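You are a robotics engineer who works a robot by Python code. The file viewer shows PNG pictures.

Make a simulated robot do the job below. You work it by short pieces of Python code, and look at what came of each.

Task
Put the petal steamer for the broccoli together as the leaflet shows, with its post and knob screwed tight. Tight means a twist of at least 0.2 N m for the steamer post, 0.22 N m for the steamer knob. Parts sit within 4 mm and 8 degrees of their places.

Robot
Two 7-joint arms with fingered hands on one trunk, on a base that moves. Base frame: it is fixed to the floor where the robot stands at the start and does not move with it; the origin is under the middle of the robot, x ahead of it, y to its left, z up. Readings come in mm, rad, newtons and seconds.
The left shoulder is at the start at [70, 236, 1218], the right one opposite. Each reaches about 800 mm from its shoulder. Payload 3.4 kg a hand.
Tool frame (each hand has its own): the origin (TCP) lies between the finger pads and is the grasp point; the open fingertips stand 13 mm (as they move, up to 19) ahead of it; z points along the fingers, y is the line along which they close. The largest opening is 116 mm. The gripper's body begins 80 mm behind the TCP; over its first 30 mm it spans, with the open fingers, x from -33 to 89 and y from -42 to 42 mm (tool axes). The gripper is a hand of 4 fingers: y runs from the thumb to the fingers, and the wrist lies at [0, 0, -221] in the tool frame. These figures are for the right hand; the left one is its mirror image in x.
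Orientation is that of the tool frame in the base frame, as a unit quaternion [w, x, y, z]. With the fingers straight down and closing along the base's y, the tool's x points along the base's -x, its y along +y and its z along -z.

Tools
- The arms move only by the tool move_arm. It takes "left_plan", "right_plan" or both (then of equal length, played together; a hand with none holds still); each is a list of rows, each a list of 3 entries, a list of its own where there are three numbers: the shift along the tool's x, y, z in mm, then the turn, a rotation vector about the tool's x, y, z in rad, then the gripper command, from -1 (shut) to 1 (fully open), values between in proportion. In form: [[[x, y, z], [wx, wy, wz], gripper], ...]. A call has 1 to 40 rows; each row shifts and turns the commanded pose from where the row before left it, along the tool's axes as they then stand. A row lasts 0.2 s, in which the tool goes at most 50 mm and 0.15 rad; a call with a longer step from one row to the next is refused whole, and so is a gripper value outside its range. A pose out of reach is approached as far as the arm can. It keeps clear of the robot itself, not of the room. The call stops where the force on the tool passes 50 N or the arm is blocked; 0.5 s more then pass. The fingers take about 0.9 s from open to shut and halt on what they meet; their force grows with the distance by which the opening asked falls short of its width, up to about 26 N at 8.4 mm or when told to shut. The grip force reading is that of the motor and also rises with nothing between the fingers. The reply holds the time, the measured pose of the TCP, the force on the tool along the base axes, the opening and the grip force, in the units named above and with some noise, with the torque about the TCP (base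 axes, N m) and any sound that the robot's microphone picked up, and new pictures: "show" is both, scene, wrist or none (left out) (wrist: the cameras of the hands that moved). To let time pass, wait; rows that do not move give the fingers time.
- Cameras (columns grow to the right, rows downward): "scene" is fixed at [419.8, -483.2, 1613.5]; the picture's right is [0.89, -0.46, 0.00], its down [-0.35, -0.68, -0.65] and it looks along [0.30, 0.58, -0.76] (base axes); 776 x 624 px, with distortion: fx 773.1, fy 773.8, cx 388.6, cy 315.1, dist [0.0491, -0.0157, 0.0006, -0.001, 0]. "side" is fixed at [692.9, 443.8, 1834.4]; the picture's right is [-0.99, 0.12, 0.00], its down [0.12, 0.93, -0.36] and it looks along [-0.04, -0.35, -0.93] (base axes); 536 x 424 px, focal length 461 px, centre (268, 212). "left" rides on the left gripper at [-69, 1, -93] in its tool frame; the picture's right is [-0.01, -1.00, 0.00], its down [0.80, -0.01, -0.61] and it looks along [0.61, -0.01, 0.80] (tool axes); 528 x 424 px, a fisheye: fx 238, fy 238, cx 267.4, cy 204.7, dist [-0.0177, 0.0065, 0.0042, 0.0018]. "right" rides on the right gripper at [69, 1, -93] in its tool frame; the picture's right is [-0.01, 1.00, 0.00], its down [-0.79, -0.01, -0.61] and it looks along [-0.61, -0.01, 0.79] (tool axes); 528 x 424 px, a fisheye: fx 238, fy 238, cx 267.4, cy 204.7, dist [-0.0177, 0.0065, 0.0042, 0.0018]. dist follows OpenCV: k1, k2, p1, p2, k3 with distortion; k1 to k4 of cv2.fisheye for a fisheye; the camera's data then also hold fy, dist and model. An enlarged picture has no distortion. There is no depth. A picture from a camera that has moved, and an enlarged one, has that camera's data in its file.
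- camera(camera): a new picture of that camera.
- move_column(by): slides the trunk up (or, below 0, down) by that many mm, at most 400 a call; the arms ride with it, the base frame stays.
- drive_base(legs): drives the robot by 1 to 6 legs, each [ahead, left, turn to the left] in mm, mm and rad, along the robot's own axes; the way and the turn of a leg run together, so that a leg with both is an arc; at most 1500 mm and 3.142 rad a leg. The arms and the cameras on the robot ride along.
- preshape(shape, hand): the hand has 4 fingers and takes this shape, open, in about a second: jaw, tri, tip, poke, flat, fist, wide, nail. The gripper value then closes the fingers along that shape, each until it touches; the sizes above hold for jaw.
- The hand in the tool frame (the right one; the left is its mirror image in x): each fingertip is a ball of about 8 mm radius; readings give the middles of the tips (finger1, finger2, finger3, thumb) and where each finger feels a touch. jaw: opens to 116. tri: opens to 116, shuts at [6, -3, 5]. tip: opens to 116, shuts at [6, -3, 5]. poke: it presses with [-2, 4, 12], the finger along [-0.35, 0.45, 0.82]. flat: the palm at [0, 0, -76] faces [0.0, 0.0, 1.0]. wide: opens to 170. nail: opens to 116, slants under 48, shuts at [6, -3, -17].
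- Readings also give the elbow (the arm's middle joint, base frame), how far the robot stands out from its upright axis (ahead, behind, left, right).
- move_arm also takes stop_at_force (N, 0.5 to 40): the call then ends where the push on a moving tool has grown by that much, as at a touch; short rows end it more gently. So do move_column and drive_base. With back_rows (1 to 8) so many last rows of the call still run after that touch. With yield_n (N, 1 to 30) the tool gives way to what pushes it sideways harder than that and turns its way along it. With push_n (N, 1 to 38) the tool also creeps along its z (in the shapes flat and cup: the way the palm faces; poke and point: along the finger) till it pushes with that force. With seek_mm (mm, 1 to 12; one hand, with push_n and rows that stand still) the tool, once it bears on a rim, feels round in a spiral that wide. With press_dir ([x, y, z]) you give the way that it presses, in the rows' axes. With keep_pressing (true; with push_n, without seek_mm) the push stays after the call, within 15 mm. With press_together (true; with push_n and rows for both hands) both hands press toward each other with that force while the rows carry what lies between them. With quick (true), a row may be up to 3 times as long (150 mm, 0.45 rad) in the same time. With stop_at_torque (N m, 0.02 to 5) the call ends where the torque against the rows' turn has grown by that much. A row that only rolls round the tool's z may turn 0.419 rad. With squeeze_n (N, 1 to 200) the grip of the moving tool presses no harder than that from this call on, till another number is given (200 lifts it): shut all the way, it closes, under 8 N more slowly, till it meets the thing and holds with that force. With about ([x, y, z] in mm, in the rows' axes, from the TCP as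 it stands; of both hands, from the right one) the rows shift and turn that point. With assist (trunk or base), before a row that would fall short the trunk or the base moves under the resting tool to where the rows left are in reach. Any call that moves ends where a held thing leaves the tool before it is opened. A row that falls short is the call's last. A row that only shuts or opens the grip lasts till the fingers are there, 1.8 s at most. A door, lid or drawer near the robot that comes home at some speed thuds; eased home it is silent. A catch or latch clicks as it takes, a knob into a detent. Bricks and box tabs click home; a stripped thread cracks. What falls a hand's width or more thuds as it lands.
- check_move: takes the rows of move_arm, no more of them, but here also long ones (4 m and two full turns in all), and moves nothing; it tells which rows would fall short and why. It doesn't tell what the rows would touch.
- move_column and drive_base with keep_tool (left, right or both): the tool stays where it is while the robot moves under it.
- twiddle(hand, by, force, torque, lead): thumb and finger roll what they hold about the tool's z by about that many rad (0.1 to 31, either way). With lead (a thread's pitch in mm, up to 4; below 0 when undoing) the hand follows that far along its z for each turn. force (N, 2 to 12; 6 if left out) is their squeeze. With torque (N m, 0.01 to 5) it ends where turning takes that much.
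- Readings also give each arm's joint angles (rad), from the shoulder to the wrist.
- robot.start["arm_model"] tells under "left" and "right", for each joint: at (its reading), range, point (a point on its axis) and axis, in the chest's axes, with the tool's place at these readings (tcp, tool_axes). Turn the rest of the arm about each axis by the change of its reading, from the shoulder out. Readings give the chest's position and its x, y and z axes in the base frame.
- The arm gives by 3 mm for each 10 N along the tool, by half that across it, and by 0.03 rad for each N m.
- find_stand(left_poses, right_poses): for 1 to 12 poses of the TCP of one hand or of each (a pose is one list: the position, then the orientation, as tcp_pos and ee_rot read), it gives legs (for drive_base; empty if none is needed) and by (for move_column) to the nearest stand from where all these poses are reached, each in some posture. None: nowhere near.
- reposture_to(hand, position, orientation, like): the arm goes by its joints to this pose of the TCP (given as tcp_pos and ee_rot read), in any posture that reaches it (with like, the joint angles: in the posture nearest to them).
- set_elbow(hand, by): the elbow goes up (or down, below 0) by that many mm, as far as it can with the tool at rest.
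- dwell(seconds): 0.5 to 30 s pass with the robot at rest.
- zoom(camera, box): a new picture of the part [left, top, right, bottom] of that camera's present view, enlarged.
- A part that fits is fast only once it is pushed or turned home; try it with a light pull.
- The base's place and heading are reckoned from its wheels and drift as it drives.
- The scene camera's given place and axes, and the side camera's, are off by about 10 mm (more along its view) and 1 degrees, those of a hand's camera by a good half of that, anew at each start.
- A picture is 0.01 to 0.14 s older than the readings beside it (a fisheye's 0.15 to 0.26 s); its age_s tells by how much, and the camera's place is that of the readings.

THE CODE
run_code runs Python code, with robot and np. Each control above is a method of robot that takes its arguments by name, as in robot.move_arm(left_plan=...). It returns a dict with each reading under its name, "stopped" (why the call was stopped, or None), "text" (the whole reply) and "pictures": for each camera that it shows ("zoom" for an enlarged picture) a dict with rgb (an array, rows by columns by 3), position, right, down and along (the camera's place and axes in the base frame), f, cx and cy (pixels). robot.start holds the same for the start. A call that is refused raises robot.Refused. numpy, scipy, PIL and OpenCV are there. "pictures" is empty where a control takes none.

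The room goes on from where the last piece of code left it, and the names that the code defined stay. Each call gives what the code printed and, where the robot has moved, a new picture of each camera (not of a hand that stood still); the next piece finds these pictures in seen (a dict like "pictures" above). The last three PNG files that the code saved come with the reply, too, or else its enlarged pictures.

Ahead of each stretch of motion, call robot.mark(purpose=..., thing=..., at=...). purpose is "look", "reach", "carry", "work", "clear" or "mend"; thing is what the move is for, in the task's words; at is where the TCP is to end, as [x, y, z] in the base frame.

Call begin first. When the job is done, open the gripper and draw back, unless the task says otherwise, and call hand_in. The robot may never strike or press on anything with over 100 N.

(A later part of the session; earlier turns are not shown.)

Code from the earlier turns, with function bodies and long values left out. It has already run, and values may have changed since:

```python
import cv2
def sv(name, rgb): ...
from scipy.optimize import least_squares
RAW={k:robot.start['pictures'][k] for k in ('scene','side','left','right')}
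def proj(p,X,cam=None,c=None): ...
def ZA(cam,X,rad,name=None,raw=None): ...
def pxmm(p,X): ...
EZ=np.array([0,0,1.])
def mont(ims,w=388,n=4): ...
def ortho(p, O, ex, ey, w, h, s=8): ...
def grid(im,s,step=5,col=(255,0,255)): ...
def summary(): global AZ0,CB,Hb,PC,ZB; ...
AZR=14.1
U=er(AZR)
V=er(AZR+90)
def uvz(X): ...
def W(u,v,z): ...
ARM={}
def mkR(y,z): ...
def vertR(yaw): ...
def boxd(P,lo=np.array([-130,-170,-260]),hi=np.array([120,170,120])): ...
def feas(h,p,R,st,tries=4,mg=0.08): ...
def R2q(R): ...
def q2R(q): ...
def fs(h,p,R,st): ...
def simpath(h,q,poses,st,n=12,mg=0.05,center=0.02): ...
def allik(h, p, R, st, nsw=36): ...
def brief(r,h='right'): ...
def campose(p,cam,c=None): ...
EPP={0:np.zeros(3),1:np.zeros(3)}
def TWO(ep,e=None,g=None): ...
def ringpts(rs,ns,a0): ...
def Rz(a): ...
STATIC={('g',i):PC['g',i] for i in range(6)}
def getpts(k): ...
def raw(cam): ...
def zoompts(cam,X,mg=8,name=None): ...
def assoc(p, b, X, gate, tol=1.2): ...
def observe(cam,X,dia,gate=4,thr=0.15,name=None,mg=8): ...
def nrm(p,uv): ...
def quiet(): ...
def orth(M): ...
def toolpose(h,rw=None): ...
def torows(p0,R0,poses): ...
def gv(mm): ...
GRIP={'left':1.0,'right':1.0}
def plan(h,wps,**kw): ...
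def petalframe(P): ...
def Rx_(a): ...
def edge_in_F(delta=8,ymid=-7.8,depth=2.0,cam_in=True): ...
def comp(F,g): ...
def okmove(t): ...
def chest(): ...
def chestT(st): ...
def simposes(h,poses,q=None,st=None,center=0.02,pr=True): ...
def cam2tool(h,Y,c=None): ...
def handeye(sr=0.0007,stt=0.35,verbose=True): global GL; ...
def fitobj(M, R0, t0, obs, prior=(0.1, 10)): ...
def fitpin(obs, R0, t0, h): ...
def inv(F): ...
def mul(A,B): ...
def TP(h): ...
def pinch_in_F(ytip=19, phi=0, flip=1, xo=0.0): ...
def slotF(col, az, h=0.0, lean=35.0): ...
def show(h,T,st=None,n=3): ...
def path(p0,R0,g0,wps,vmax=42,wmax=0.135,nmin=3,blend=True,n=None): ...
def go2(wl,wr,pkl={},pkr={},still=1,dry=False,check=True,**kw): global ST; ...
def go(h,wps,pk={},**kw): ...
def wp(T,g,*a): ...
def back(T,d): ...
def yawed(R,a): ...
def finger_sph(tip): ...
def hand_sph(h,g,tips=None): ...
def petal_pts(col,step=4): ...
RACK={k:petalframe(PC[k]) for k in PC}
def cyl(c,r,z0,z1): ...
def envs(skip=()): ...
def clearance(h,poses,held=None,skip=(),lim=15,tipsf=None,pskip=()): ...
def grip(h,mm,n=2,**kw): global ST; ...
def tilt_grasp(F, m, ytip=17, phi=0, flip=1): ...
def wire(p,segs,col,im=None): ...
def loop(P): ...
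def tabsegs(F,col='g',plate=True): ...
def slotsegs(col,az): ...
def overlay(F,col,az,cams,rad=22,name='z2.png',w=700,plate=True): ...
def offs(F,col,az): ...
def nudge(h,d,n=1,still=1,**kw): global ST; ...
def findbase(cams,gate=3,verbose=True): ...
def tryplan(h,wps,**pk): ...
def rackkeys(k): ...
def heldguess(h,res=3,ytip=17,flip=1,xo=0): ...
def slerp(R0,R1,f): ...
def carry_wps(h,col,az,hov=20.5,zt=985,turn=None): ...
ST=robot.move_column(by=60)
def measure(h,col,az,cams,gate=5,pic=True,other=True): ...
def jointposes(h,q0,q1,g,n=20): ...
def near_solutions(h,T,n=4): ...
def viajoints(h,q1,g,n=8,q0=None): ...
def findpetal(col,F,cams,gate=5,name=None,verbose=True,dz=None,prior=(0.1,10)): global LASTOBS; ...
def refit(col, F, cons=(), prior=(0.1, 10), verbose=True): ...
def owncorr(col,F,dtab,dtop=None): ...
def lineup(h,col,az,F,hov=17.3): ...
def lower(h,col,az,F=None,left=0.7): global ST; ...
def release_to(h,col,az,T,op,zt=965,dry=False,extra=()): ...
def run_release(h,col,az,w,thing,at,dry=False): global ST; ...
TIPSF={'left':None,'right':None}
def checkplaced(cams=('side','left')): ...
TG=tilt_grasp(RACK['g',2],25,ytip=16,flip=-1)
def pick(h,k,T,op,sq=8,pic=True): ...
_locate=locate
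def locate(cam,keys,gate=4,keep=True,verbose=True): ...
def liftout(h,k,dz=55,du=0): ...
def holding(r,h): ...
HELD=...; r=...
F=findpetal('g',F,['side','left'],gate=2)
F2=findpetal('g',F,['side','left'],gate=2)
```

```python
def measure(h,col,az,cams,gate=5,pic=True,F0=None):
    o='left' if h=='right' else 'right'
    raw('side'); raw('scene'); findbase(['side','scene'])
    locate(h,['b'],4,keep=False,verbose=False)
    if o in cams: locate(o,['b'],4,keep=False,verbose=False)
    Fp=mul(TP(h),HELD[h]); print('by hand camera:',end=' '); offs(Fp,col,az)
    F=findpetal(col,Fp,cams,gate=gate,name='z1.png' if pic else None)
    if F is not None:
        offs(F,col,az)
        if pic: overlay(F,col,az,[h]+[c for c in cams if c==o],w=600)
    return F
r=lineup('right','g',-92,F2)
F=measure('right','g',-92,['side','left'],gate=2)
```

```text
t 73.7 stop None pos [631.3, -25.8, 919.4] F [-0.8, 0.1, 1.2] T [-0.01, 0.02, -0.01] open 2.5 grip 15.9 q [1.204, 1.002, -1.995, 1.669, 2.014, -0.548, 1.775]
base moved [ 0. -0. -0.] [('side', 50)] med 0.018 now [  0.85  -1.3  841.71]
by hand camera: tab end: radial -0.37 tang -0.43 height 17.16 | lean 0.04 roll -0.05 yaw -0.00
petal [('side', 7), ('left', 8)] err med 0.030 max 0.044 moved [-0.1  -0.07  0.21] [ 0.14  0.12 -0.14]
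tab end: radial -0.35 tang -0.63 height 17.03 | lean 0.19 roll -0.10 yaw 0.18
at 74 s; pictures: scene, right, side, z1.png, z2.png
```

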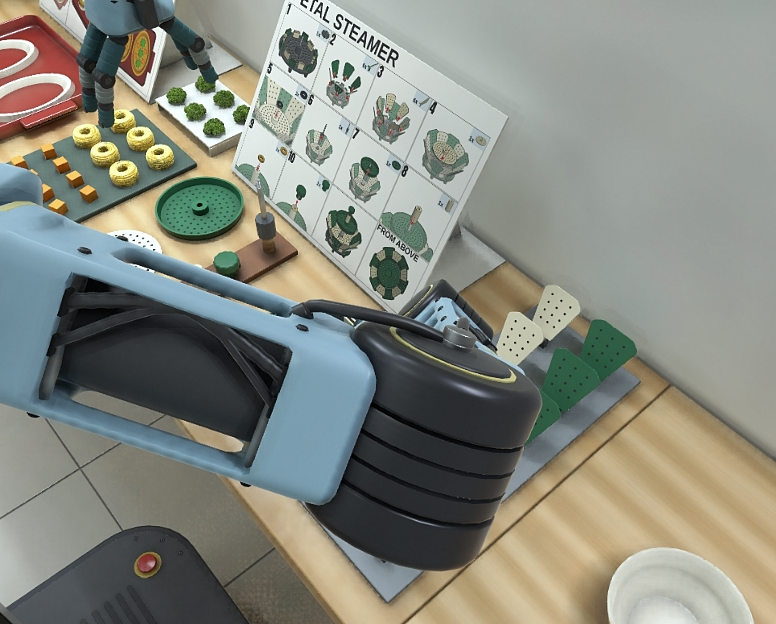

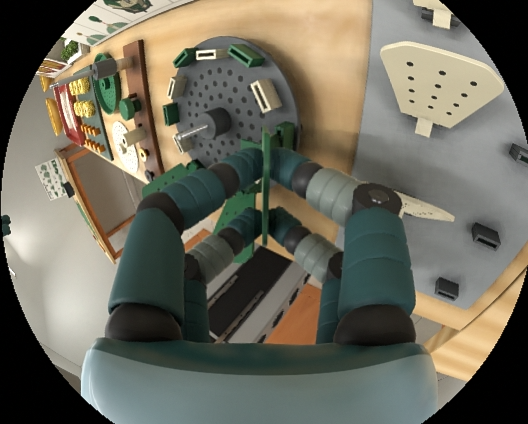

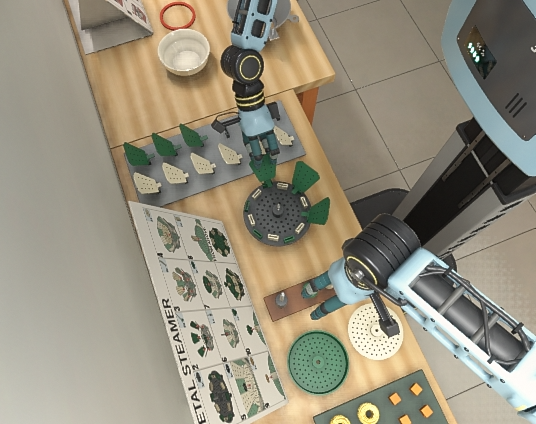

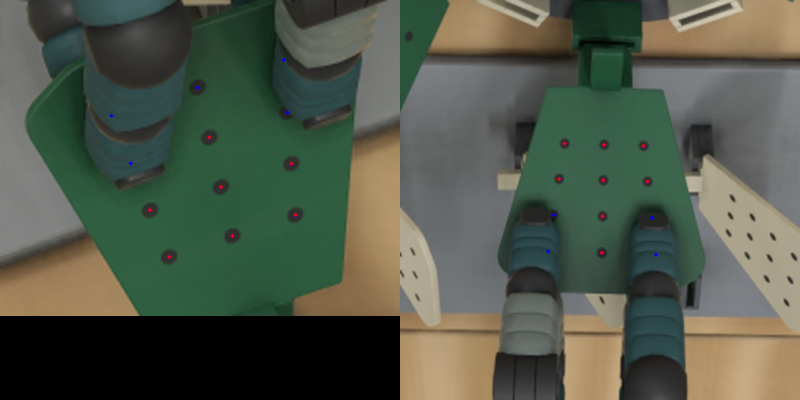

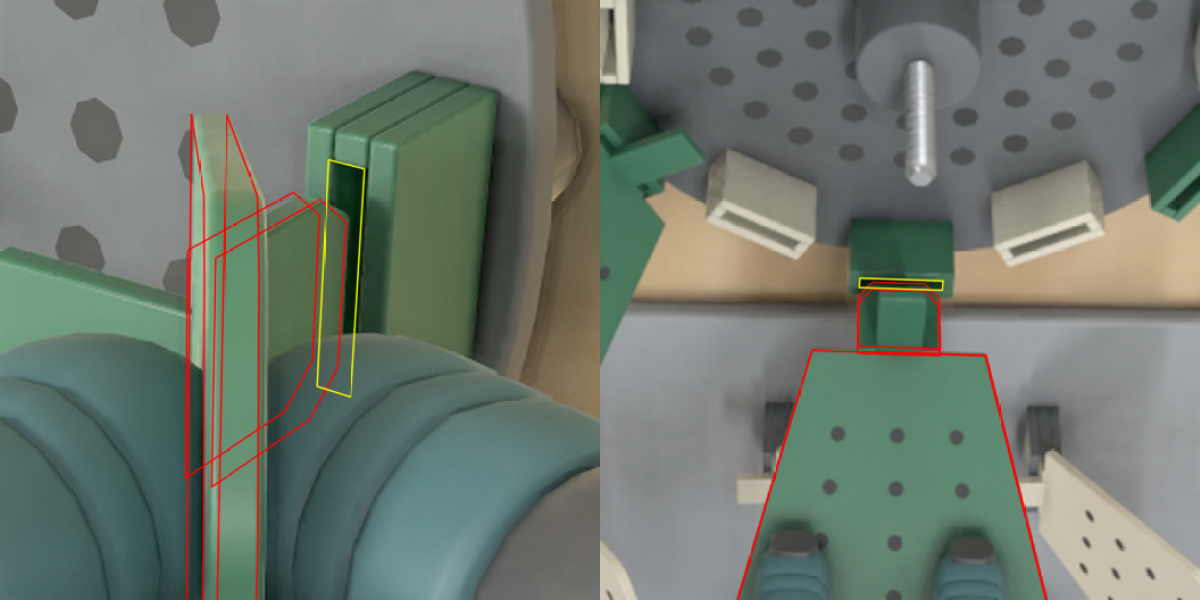

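```python
def lower(h,col,az,F=None,left=0.8):
    global ST
    F=F or mul(TP(h),HELD[h]); HELD[h]=mul(inv(TP(h)),F); d=offs(F,col,az)
    robot.mark(purpose="carry", thing={'g':'green','c':'cream'}[col]+" petal", at=[float(x) for x in TP(h)[1]-[0,0,d[2]]])
    R=TP(h)[0]; gap=max(0,d[2]-16)
    dz=[0.25*gap,0.35*gap,0.4*gap+0.4,1.4]; rest=d[2]-left-sum(dz); dz+=[rest/5]*5
    rows=[[[float(x) for x in R.T@np.array([-d[0]*(i==0),-d[1]*(i==0),-z])],[0,0,0],GRIP[h]] for i,z in enumerate(dz)]+[[[0,0,0],[0,0,0],GRIP[h]]]*3
    r=robot.move_arm(**{h+'_plan':rows},stop_at_force=2.5); ST=r; brief(r,h); raw(h); print('mean force',r.get(h+'_mean force')); return r
r=lower('right','g',-92,owncorr('g',F,0.1))
F=measure('right','g',-92,['side','left'],gate=3,pic=False); quiet()
```

```text
petal [('side', 7), ('left', 8)] err med 0.030 max 0.047 moved [-0.   -0.   -0.01] [-0.13 -0.01 -0.  ]
tab end: radial -0.25 tang -0.63 height 16.99 | lean 0.05 roll -0.10 yaw 0.17
t 76.3 stop None pos [631.2, -24.4, 903.9] F [0.7, -0.8, 0.0] T [0.01, 0.0, 0.0] open 2.5 grip 16.1 q [1.154, 0.969, -1.976, 1.611, 2.04, -0.536, 1.73]
mean force [0.4, -0.31, -0.15]
base moved [ 0.  0. -0.] [('side', 50)] med 0.017 now [  0.85  -1.3  841.71]
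by hand camera: tab end: radial -0.39 tang 0.18 height 1.03 | lean 0.04 roll -0.15 yaw 0.14
petal [('side', 7), ('left', 8)] err med 0.029 max 0.049 moved [0.04 0.07 0.12] [ 0.03  0.05 -0.01]
tab end: radial -0.28 tang 0.22 height 1.04 | lean 0.07 roll -0.13 yaw 0.19
at 76 s; pictures: scene, right, side
```

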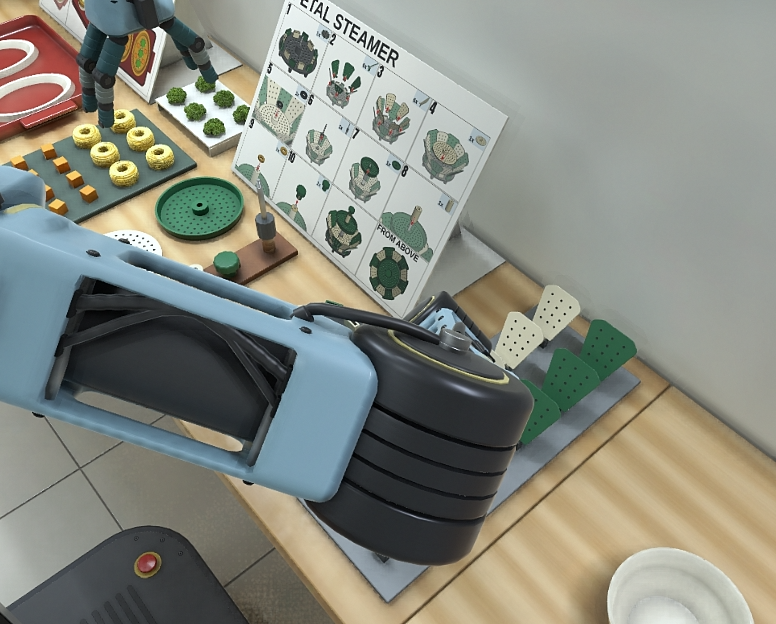

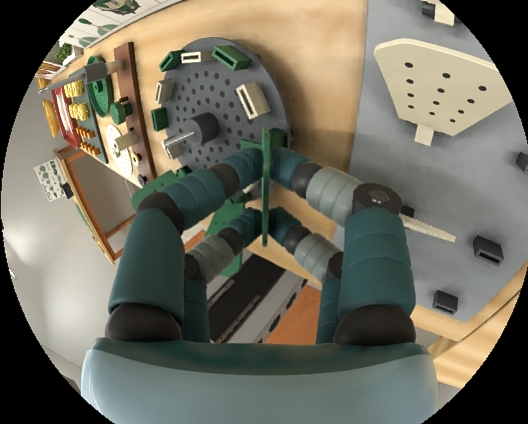

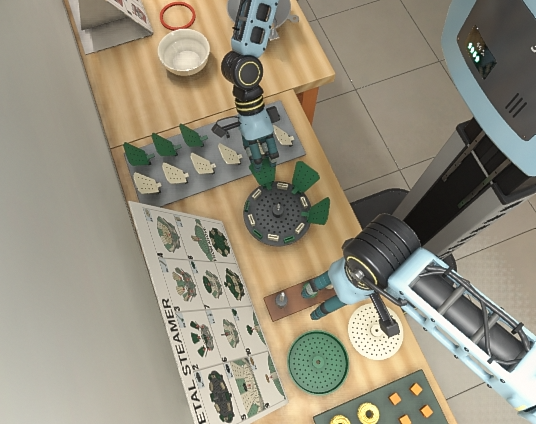

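```python
def bestm(h,T,st):
    s=allik(h,T[1],T[0],st)
    if not s: return '  -  '
    Rc,tc=chestT(st); d=np.linalg.norm(Rc.T@(T[1]-221.4*T[0][:,2]-tc)-ARM[h]['pt'][1])
    return '%.2f/%d'%(max(o[0] for o in s),d)
TASKS={'g3':tilt_grasp(RACK['g',3],25,16,flip=-1),'g4':tilt_grasp(RACK['g',4],30,16,flip=-1),'g5':tilt_grasp(RACK['g',5],41,15,flip=-1),'c5':tilt_grasp(RACK['c',5],41,15,flip=1)}
for col,az in (('g',-32),('g',28),('g',88),('c',-2),('c',58),('c',118),('c',-62),('c',-122)): TASKS[col+' %d'%az]=mul(slotF(col,az,30),pinch_in_F(17,0,1))
SS=[(-300,140,0,1260),(-290,180,0,1260),(-270,180,0,1300),(-300,200,10,1260),(-280,130,-10,1280),(-260,220,0,1280)]
print(SS)
for n,T in TASKS.items(): print('%-7s'%n,'  '.join('%9s'%bestm('right',T,st) for st in SS))
```

```text
[(-300, 140, 0, 1260), (-290, 180, 0, 1260), (-270, 180, 0, 1300), (-300, 200, 10, 1260), (-280, 130, -10, 1280), (-260, 220, 0, 1280)]
g3       0.63/468   0.65/474   0.75/472   0.70/465   0.65/489   0.72/474
g4       0.68/510   0.70/515   0.79/511   0.74/504   0.67/532   0.75/512
g5       0.84/533   0.85/537   0.89/532   0.86/524   0.76/554   0.88/533
c5       0.81/516   0.85/513   0.84/509   0.85/495   0.82/540   0.89/503
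g -32    0.57/455   0.57/449   0.63/446   0.54/428   0.59/481   0.58/437
g 28     0.36/504   0.37/480   0.45/476   0.40/442   0.26/536   0.42/448
g 88     0.28/430   0.34/394   0.37/400   0.34/352   0.13/463   0.36/357
c -2     0.47/487   0.45/472   0.53/467   0.43/441   0.46/517   0.48/448
c 58     0.35/474   0.37/444   0.43/444   0.35/402   0.17/507   0.39/407
c 118    0.27/349   0.29/313        -     0.16/274        -          -  
c -62    0.61/383   0.63/387   0.63/387   0.59/376   0.72/406   0.63/387
c -122        -          -          -          -          -          -
at 76 s; pictures: none, as the robot has not moved
```

```python
cu=uvz(chest()[1]); print(cu, np.degrees(np.arctan2(chest()[0][1,0],chest()[0][0,0]))-AZR)
D=np.array([-290,180,1260])-cu; Dw=U*D[0]+V*D[1]+EZ*D[2]
TG=tilt_grasp(RACK['g',3],27,16,flip=-1); TE=back(TG,65); TE=(TE[0],TE[1]-Dw); print(uvz(TE[1]))
T0=TP('right'); a=back(T0,26)
w=[(T0[1],T0[0],gv(18)),wp(a,gv(18),2),(a[1]+(TE[1]-a[1])*0.3+[0,0,15],slerp(T0[0],TE[0],0.25),gv(26)),wp(TE,gv(26))]
r=run_release('right','g',-92,w,'green petal',TG[1])
if r: checkplaced()
quiet()
```

```text
[-403.143   79.034 1376.55 ] -0.20857165664327404
[  32.648 -349.785 1067.404]
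21 every row is in reach
right clearances {('hand', ('rack', 'c', 1)): (7.6, 1), ('hand', ('placed', 'g', -92)): (2.9, 1)}
t 81.6 stop None pos [726.2, -258.1, 1070.8] F [0.0, 0.7, -0.1] T [0.0, -0.01, -0.02] open 24.7 grip 0.1 q [1.604, 1.23, -1.885, 1.531, 1.639, -1.449, 0.283]
base moved [-0.  0.  0.] [('side', 51)] med 0.02 now [  0.85  -1.3  841.71]
g 148 [('side', 12), ('left', 12)] tab end: radial -0.29 tang 0.12 height 0.16 | lean 1.84 roll 0.01 yaw -0.04
g -152 [('side', 12), ('left', 12)] tab end: radial -0.36 tang -0.31 height -0.06 | lean 1.82 roll -0.01 yaw -0.06
g -92 [('side', 12), ('left', 12)] tab end: radial -0.33 tang 0.34 height -0.05 | lean 1.81 roll -0.25 yaw -0.04
at 82 s; pictures: scene, right, side
```

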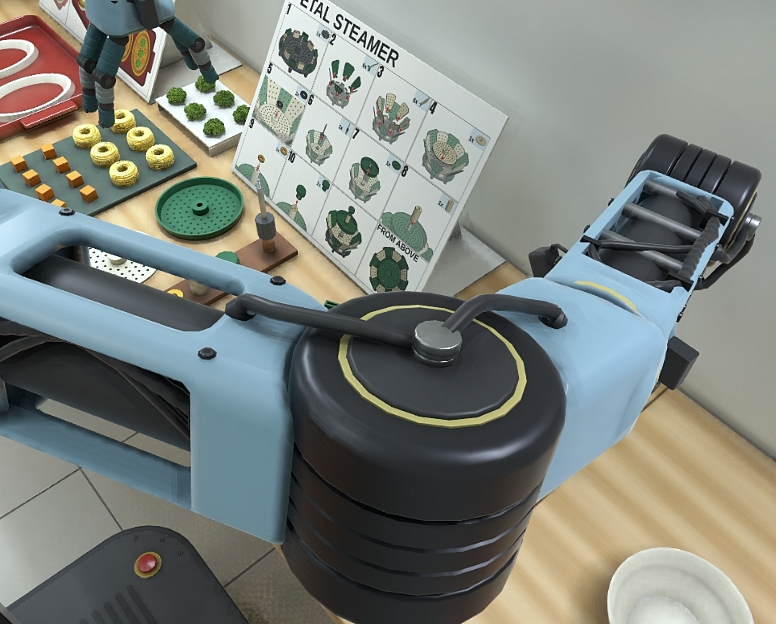

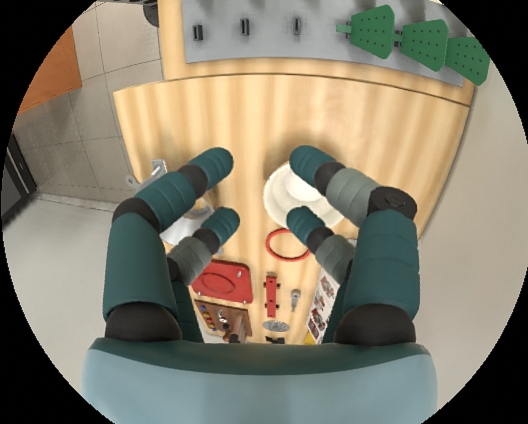

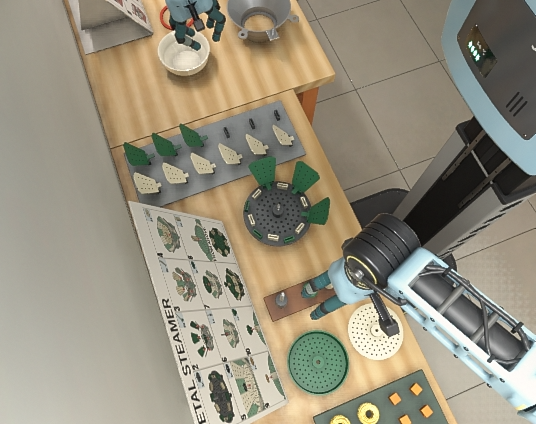

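```python
raw('side'); raw('scene'); locate('right',[('g',3),('g',4),('g',5)],4,keep=False); 
S0=dict(robot.start['pictures']['scene']); S0['cam']='scene'
ims=[]
for p in (S0,RAW['side'],RAW['right']):
    im=ortho(p,W(325,-300,1020),-V,EZ,700,400,1).astype(np.float32).mean(2)
    lg=np.log(im+5); hp=cv2.GaussianBlur(lg,(0,0),3)-cv2.GaussianBlur(lg,(0,0),30)
    ims+= [np.dstack([im]*3).astype(np.uint8),np.dstack([np.clip(128+hp*4000,0,255)]*3).astype(np.uint8)]
sv('z1.png',mont(ims,700,2))
```

```text
locate right {('g', 3): 12, ('g', 4): 12, ('g', 5): 12} med 0.022 max 0.06 rot [1.2 0.2 4.3] shift [ 0.38 -0.62 -0.26] at pts [-1.35  0.69 -0.16]
at 82 s; pictures: z1.png
```

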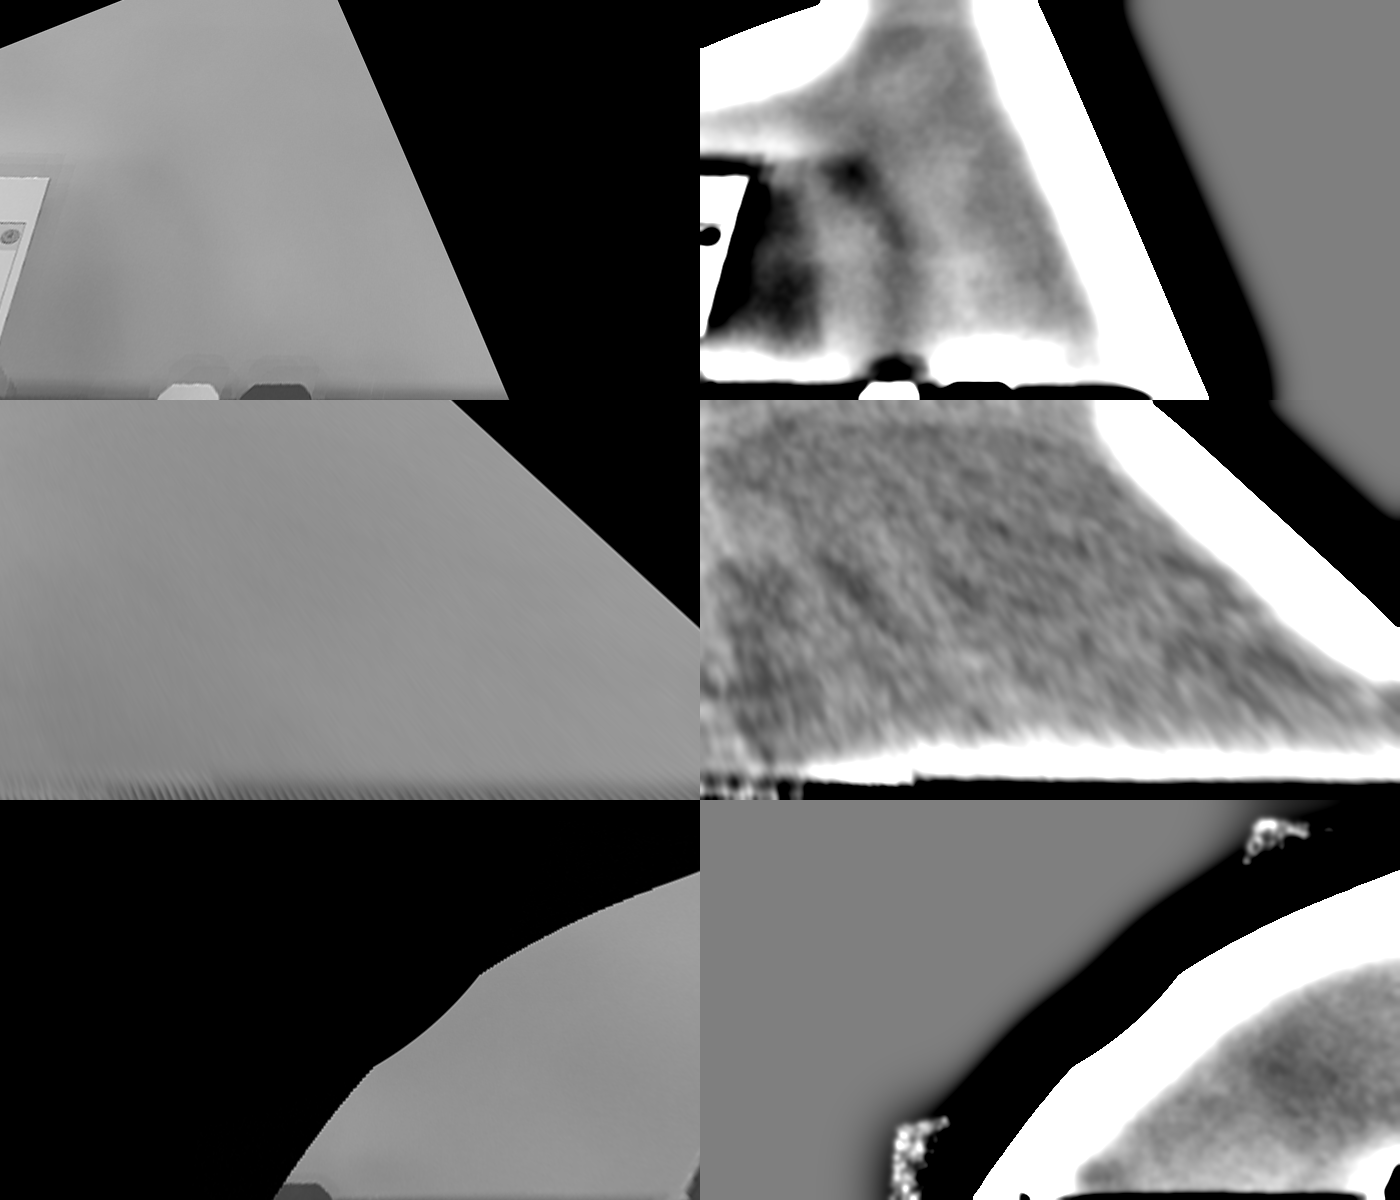

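```python
WALL=323.
robot.mark(purpose="reach", thing="green petal", at=[float(x) for x in TG[1]])
r=robot.drive_base(legs=[[float(D[0]),float(D[1]),0.0]]); print(r['stopped'],r['robot x, y, heading'])
EP=2; EPP[2]=EPP[1].copy()
raw('left'); print('left at',uvz(TP('left')[1])); raw('right'); print('right at',uvz(TP('right')[1]))
r=robot.move_column(by=-115,stop_at_force=6); ST=r; brief(r); brief(r,'left')
ST=robot.dwell(seconds=0.5)
locate('right',[('g',3),('g',4),('g',5),('c',2),('c',3),('c',4)],7); locate('left',['b','d','t'],7); handeye(sr=0.001,stt=0.7)
print(uvz(chest()[1]),uvz(TP('right')[1]),uvz(TP('left')[1]))
R,p=TP('right'); z=ZA('left',p-R[:,2]*90,170,'z2.png'); z['Rw'],z['tw']=RAW['left']['Rw'],RAW['left']['tw']
sv('z1.png',mont([grid(ortho(z,p+R@[x,0,-100],R[:,1],-R[:,2],200,300,3),3,10) for x in (19,0)],600,2))
```

```text
None [282.7, 177.2, 0.236]
left at [  97.44   352.815 1102.648]
right at [ 144.575 -249.649 1069.632]
t 91.6 stop None pos [813.4, -133.4, 955.2] F [0.5, 0.0, -0.5] T [0.08, -0.02, 0.0] open 24.7 grip 0.1 q [1.595, 1.227, -1.881, 1.527, 1.637, -1.443, 0.281]
t 91.6 stop None pos [625.2, 438.8, 988.0] F [-0.2, 0.0, -0.5] T [0.01, -0.01, 0.0] open 114.0 grip 0.0 q [1.592, 0.941, -1.777, 2.128, 1.48, -1.403, -1.943]
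locate right {('g', 3): 12, ('g', 4): 11, ('g', 5): 12, ('c', 3): 12, ('c', 4): 12} med 0.026 max 0.57 rot [-1.1 -1.2  0.5] shift [ 1.12 -0.33  0.37] at pts [-1.02  0.59 -0.41]
locate left {'b': 36, 'd': 67, 't': 81} med 0.051 max 0.56 rot [ 1.2 -1.1 -0.7] shift [ 1.14 -0.37 -0.1 ] at pts [-0.73  0.15  0.14]
left [ 1.2 -7.2 -5.2  3.2 -2.3  2.6] sd [0.6 0.8 1.  0.2 0.6 0.7]
right [-6.6  0.4  9.9  2.1  0.2 -2.8] sd [0.5 0.8 0.9 0.2 0.5 0.6]
GL [ 0.1 -0.6  0.1] {0: [-1.6, 1.9, 3.0], 1: [-2.1, 4.1, 9.3], 2: [-1.3, 3.9, 8.7]}
   right 1 [-0.   -0.58 -0.13 -0.43  0.94  0.58]
   right 1 [ 0.28  1.68 -0.02  1.26 -0.37  0.1 ]
   right 2 [-0.94 -0.91  0.03 -0.    0.34  0.12]
   left 2 [ 0.98 -0.56 -0.86  0.05 -0.19 -0.1 ]
[-291.711  177.419 1266.683] [ 146.572 -249.68   954.381] [ 98.218 351.055 987.992]
at 92 s; pictures: scene, right, left, side, z2.png, z1.png
```

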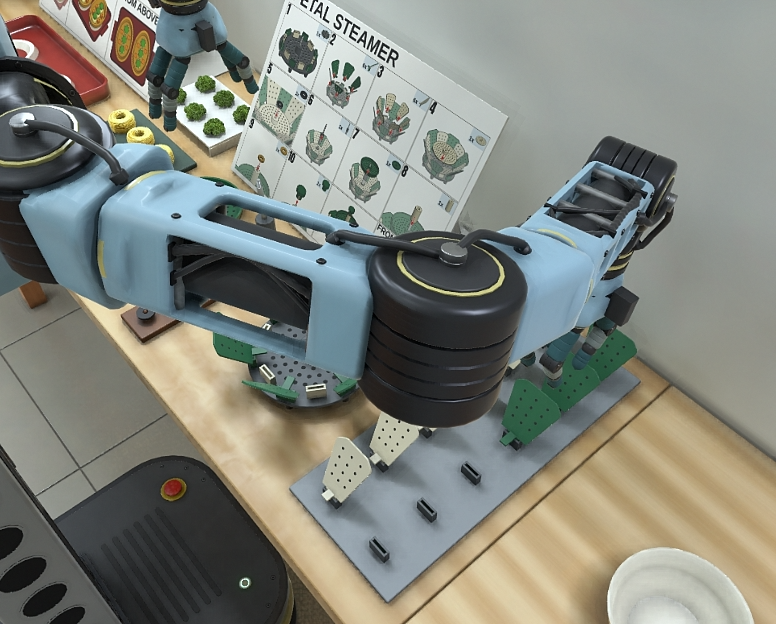

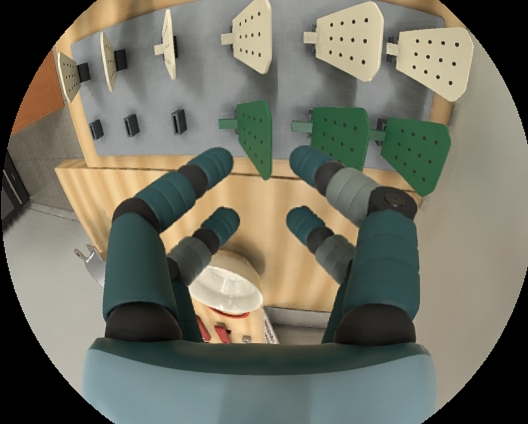

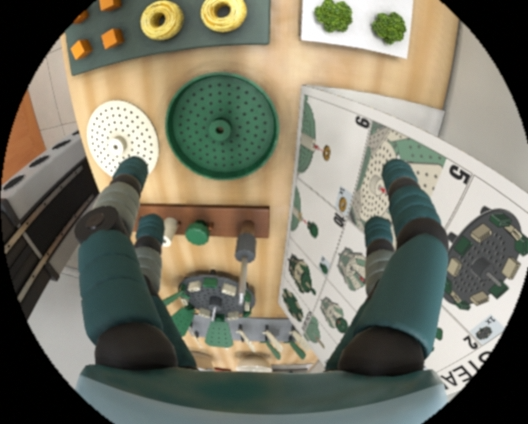

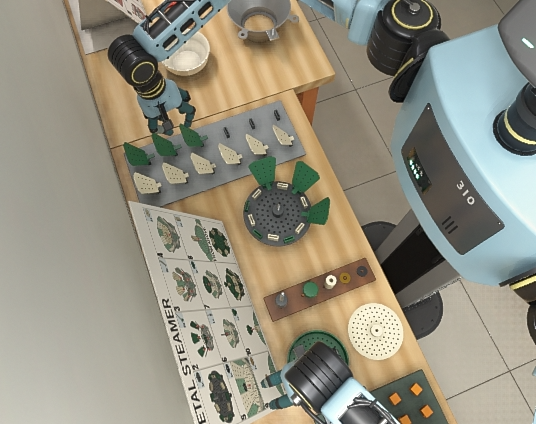

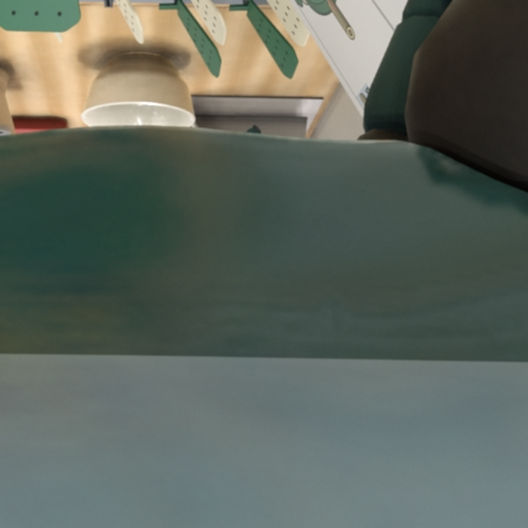

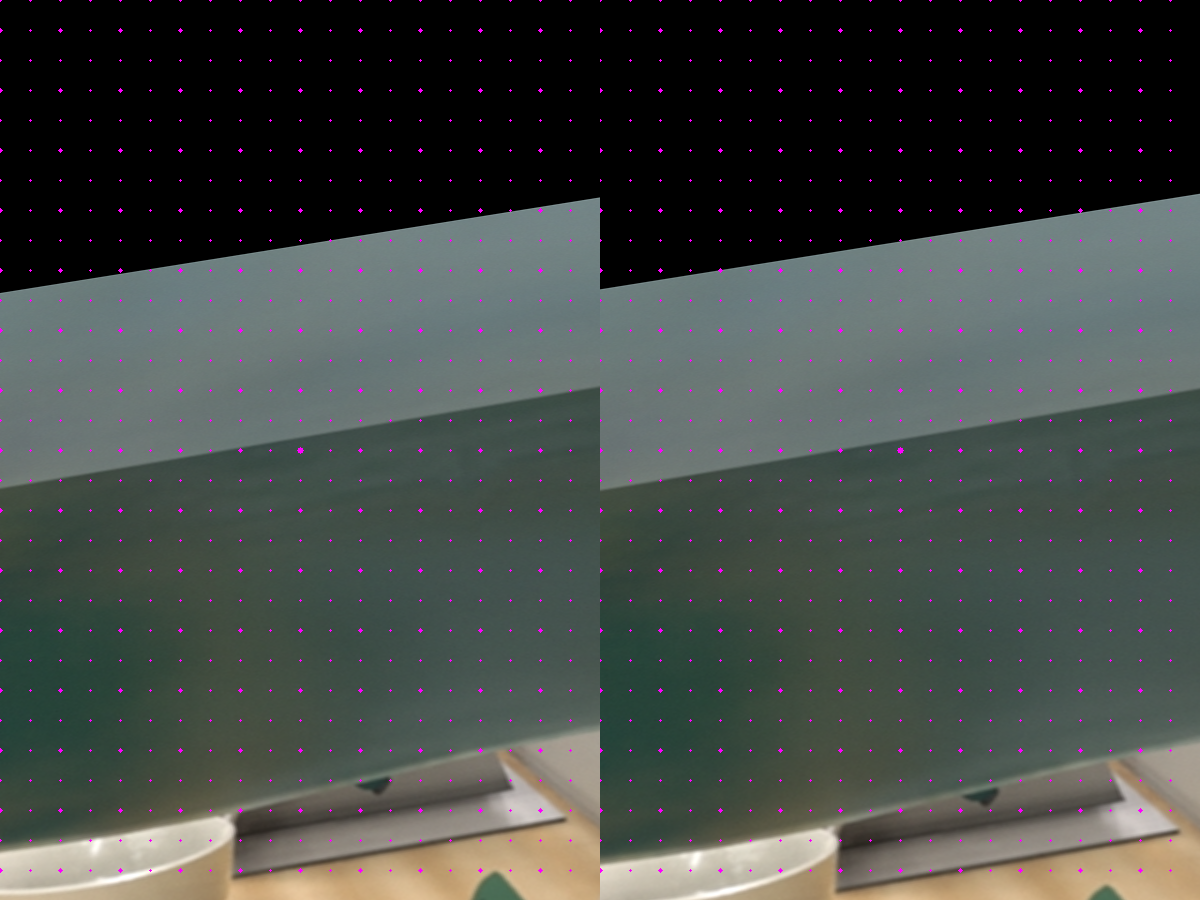

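```python
r=pick('right',('g',3),TG,26)
R,p=TP('right'); raw('side'); z=ZA('side',p-R[:,2]*60,110)
S=hand_sph('right',gv(1)); im=z['rgb'].copy()
for s_ in S:
    X=p+R@s_[:3]; u=proj(z,X)[0]; cv2.circle(im,(int(u[0]*16),int(u[1]*16)),int(s_[3]*pxmm(z,X)*16),(255,0,0),1,cv2.LINE_AA,4)
sv('z2.png',cv2.resize(im,None,fx=2,fy=2))
sv('z3.png',grid(ortho(RAW['right'],p+R@[19,0,-40],R[:,1],-R[:,2],140,120,5),5,10))
```

```text
locate right {('g', 3): 12, ('g', 4): 11, ('g', 5): 12, ('c', 3): 11, ('c', 4): 12, ('c', 5): 12, 'b': 0} med 0.041 max 0.54 rot [ 0.5 -0.4 -0. ] shift [-0.    0.07  0.24] at pts [ 0.09 -0.12 -0.22]
right clearances {('hand', ('rack', 'g', 3)): (4.9, 5)}
t 93.9 stop None pos [799.2, -134.8, 888.6] F [-0.1, 0.2, 0.3] T [0.02, 0.03, -0.01] open 24.7 grip 0.1 q [1.45, 1.199, -1.909, 1.494, 1.609, -1.279, 0.291]
locate right {('g', 3): 12, ('g', 4): 0, ('g', 5): 12, ('c', 3): 6, ('c', 4): 11, ('c', 5): 8, 'b': 0} med 0.025 max 0.07 rot [1.7 0.9 0.2] shift [ 0.03  0.46 -0.07] at pts [-0.07 -0.68  0.09]
tool error [ 0.226 -1.345 -1.056]
t 95.7 stop None pos [798.5, -135.8, 889.4] F [-1.5, -0.8, 1.3] T [0.0, 0.09, -0.01] open 0.0 grip 7.7 q [1.45, 1.197, -1.909, 1.492, 1.613, -1.281, 0.291]
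[[18.3, 8.2, 5.5], [-18.8, 9.4, 4.6], [-19.1, -5.8, 3.6], [18.9, -5.7, 4.8]] [[18.3, 4.0, 2.5], [-18.9, 4.1, 2.0], [-19.0, -1.2, 6.3], [19.0, -1.5, 7.1]]
[-0.3, 0.07, 0.42]
at 96 s; pictures: scene, right, side, z1.png, z2.png, z3.png
```

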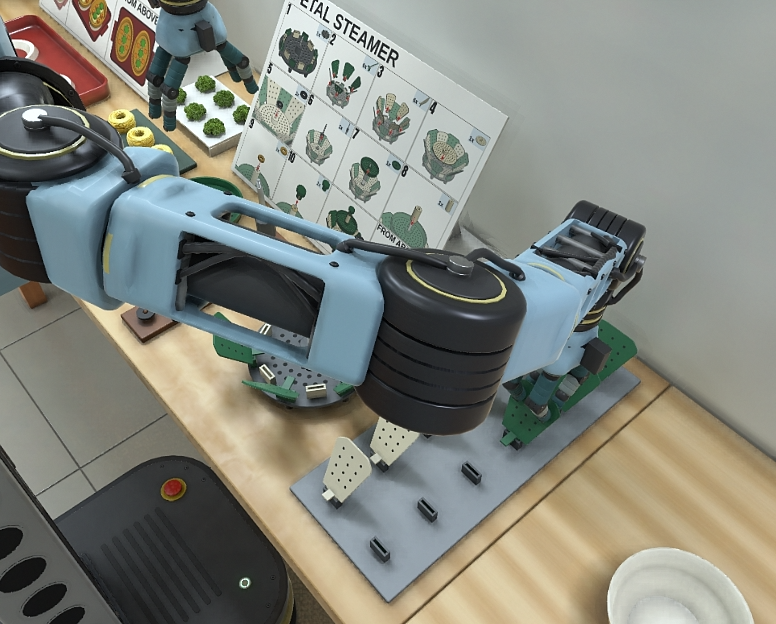

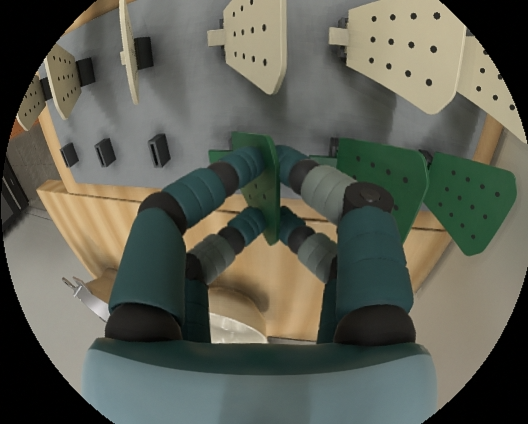

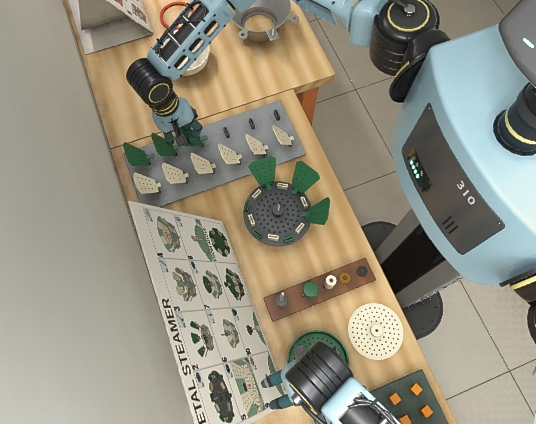

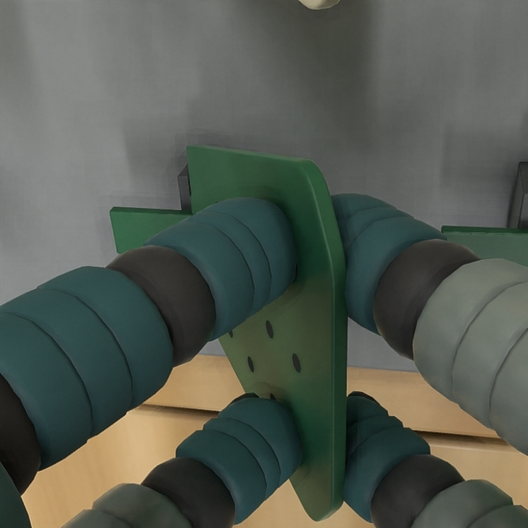

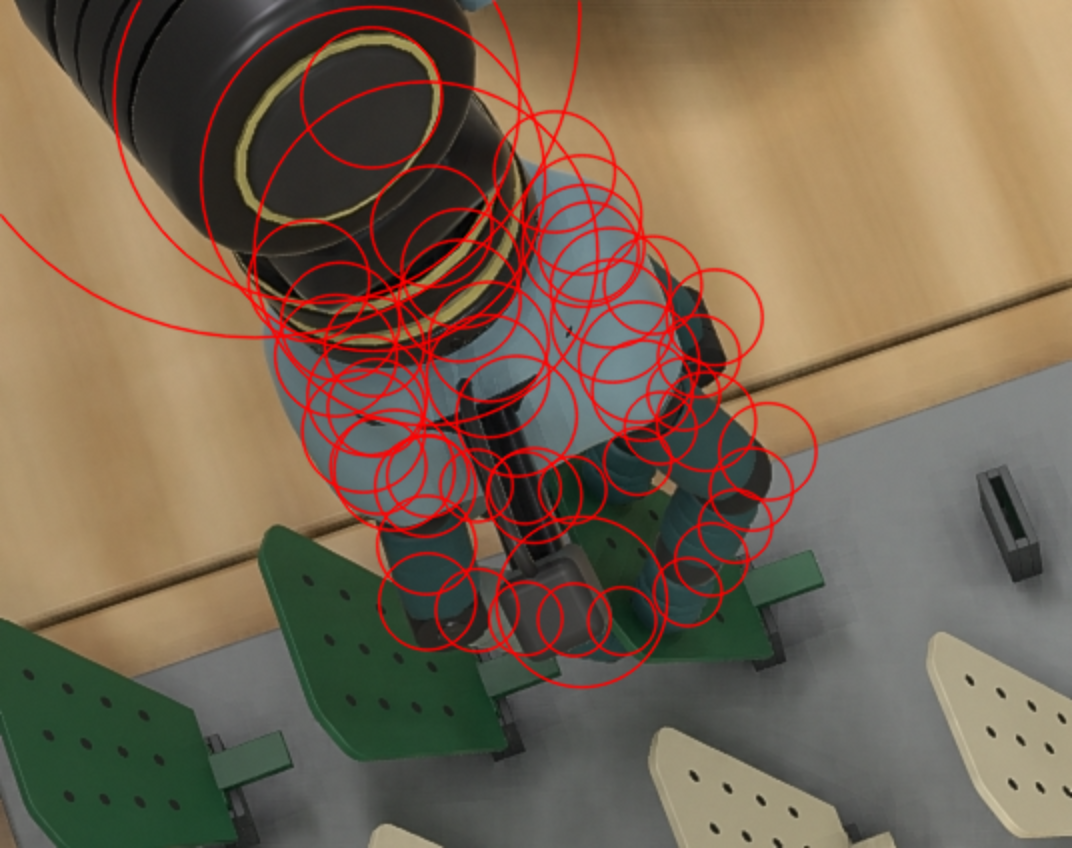

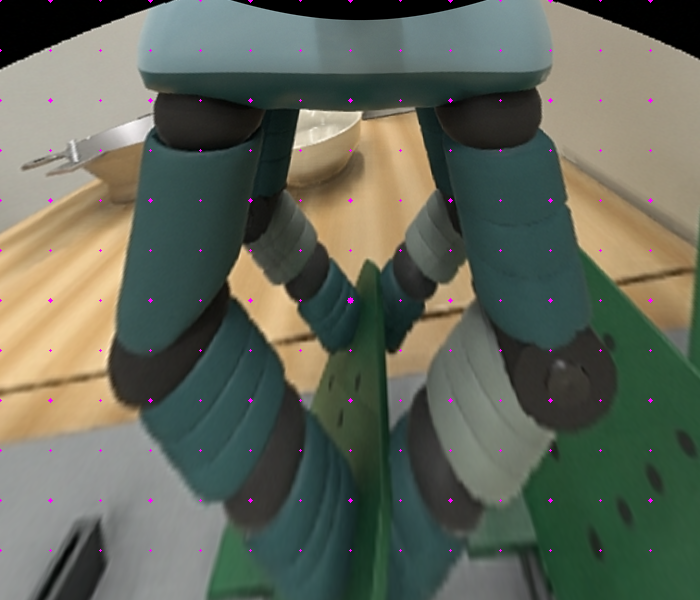

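```python
def fish_tool(h,uv,x):
    rw=RAW[h]; a=np.array([(uv[0]-rw['cx'])/rw['f'],(uv[1]-rw['cy'])/rw['f']]); td=np.linalg.norm(a); th=td; k=rw['dist']
    for _ in range(8): th=td/(1+k[0]*th**2+k[1]*th**4+k[2]*th**6+k[3]*th**8)
    d=np.r_[a/td*np.sin(th),np.cos(th)]; o=cam2tool(h,np.zeros(3)); d=cam2tool(h,d)-o; return o+d*(x-o[0])/d[0]
for op,uv in ((0,(369,195)),(19,(388,196)),(25,(398,201)),(54,(412,205)),(71,(421,208)),(116,(420,210))): print(op,fish_tool('right',uv,29))
def finger_sph(tip):
    tip=np.array(tip,float); sg=1 if tip[3]>0 else -1; x0=tip[4]; b=np.array([x0,27*sg,-80.]); t=tip[:3]; ya=t[1]*sg
    py=np.interp(ya,[-10,8,20,35,43,66],[26,35,43,50,53,54]); pz=np.interp(ya,[8,66],[-36,-40])+(t[2]-5)*0.15
    pip=np.array([x0+(t[0]-x0)*0.5,py*sg,pz]); dip=pip+(t-pip)*0.56+[0,sg*1.0,0]
    return [np.r_[t,8],np.r_[(t+dip)/2,8.5],np.r_[dip,8.5],np.r_[(dip+pip)/2,9.5],np.r_[pip,10],np.r_[(pip+b)/2,10.5],np.r_[b,11]]
r=liftout('right',('g',3),du=-5)
if holding(r,'right'):
    HELD={'right':heldguess('right',1.5,16.5,-1,0)}
    w,TI=carry_wps('right','g',88,hov=22,zt=1000); ok,t,PS=tryplan('right',w); print(len(PS),t); c=clearance('right',PS,('g',HELD['right']),lim=25)
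    R,p=TP('left'); SL=hand_sph('left',1); XL=SL[:,:3]@R.T+p; SR=hand_sph('right',-1)
    print('hands',min((np.linalg.norm((SR[:,:3]@R_.T+p_)[:,None]-XL[None],axis=2)-SR[:,3:]-SL[:,3]).min() for p_,R_,g in PS))
quiet()
```

```text
0 [ 29.     35.232 -37.594]
19 [ 29.     42.131 -38.209]
25 [ 29.     44.767 -40.974]
54 [ 29.     49.323 -43.202]
71 [ 29.     52.214 -44.861]
116 [ 29.     51.196 -45.845]
t 97.7 stop None pos [794.8, -136.7, 942.9] F [0.3, 0.0, -0.5] T [-0.02, 0.0, 0.01] open 0.0 grip 8.1 q [1.538, 1.285, -1.847, 1.602, 1.602, -1.424, 0.316]
[[18.6, 8.7, 4.7], [-18.9, 8.3, 4.3], [-19.1, -5.8, 3.6], [18.9, -5.7, 4.8]] [[20.4, 1.1, 5.1], [-19.4, 3.3, 3.7], [-19.1, 0.0, 4.8], [18.9, 0.0, 5.9]]
16 every row is in reach
right clearances {('petal', 'slots'): (4.6, 16)}
hands 46.03253690282176
at 98 s; pictures: scene, right, side
```

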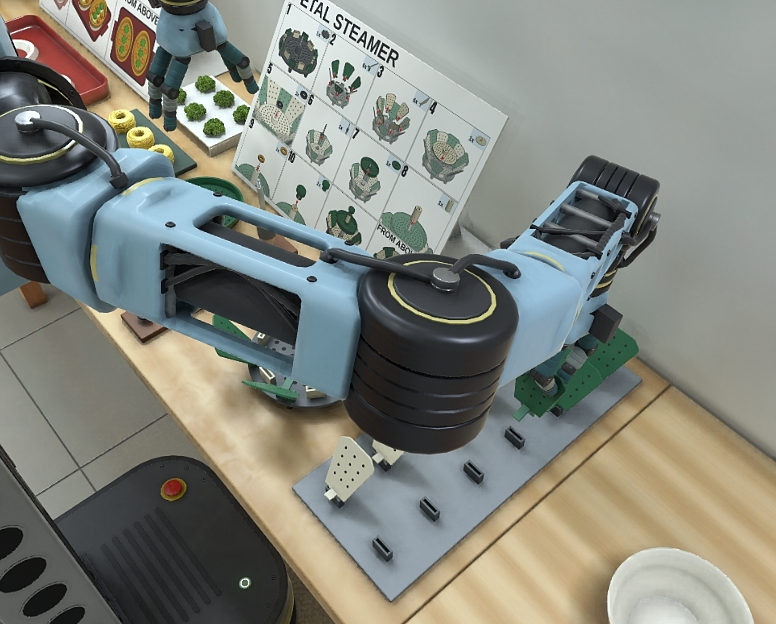

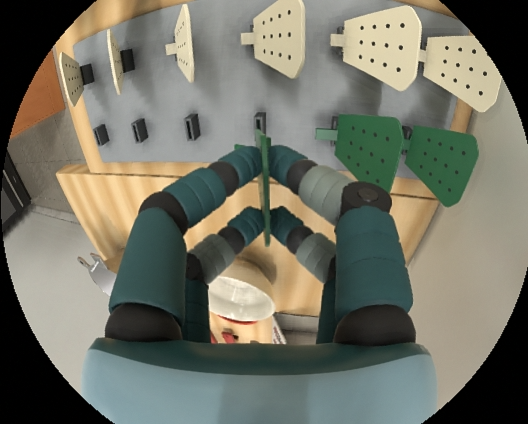

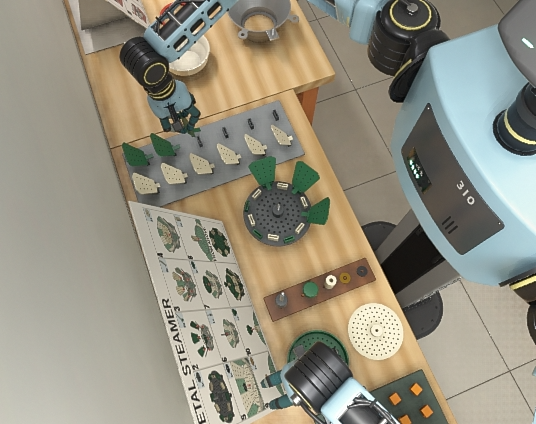

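```python
RACKT=[np.eye(3),np.zeros(3)]; RACK0={k:petalframe(PC[k]) for k in PC}; RC0=W(80,-209,825)
def findrack(cams=('side','scene'),gate=8):
    obs=[]
    for cam in cams:
        raw(cam)
        for k in RACK:
            o=observe(cam,STATIC[k],3.6,gate,thr=0.13)
            if o is not None and len(o[1])>=8: obs.append((k,)+o)
    def mkr(v): R=Rz(v[2]); return R,RC0-R@RC0+[v[0],v[1],0]
    def res(v):
        R,t=mkr(v); return np.concatenate([((proj(p,PC[k][i]@R.T+t)-uv)/pxmm(p,RC0)/0.1).ravel() for k,p,i,uv in obs])
    s=least_squares(res,np.zeros(3),loss='cauchy'); R,t=mkr(s.x); RACKT[:]=R,t
    for k in RACK: STATIC[k]=PC[k]@R.T+t; RACK[k]=petalframe(STATIC[k])
    print('rack from start: du %.1f dv %.1f yaw %.2f'%(s.x[:2]@U[:2],s.x[:2]@V[:2],s.x[2]),[(k,p['cam'],len(i)) for k,p,i,uv in obs],'med',np.median(np.abs(s.fun)*0.1).round(3))
findrack()
robot.mark(purpose="carry", thing="green petal", at=[float(x) for x in TI[1]])
r=go('right',w,still=4,check=False,squeeze_n=16)
F=measure('right','g',88,['side','scene','left'])
```

```text
rack from start: du 4.8 dv -0.7 yaw 0.28 [(('g', 4), 'side', 12), (('g', 5), 'side', 12), (('c', 0), 'side', 12), (('c', 1), 'side', 12), (('c', 2), 'side', 12), (('c', 3), 'side', 12), (('c', 4), 'side', 12), (('c', 5), 'side', 12), (('g', 5), 'scene', 8), (('c', 0), 'scene', 12)] med 0.026
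t 102.8 stop None pos [592.7, 173.8, 926.5] F [-0.4, 0.4, -0.2] T [-0.01, -0.04, 0.03] open 0.0 grip 15.8 q [1.524, 0.079, -2.012, 1.861, 1.545, -1.721, 0.274]
base moved [ 0.09 -0.12  0.02] [('side', 12), ('scene', 44)] med 0.024 now [  0.91  -1.44 841.71]
by hand camera: tab end: radial -1.28 tang -0.89 height 22.13 | lean -0.16 roll -0.09 yaw 0.05
petal [('scene', 8)] err med 0.008 max 0.011 moved [-1.   0.4  2.3] [ 2.08  0.46 -0.94]
tab end: radial -0.83 tang -2.61 height 21.86 | lean 1.92 roll -0.59 yaw 0.96
at 103 s; pictures: scene, right, side, z1.png, z2.png
```

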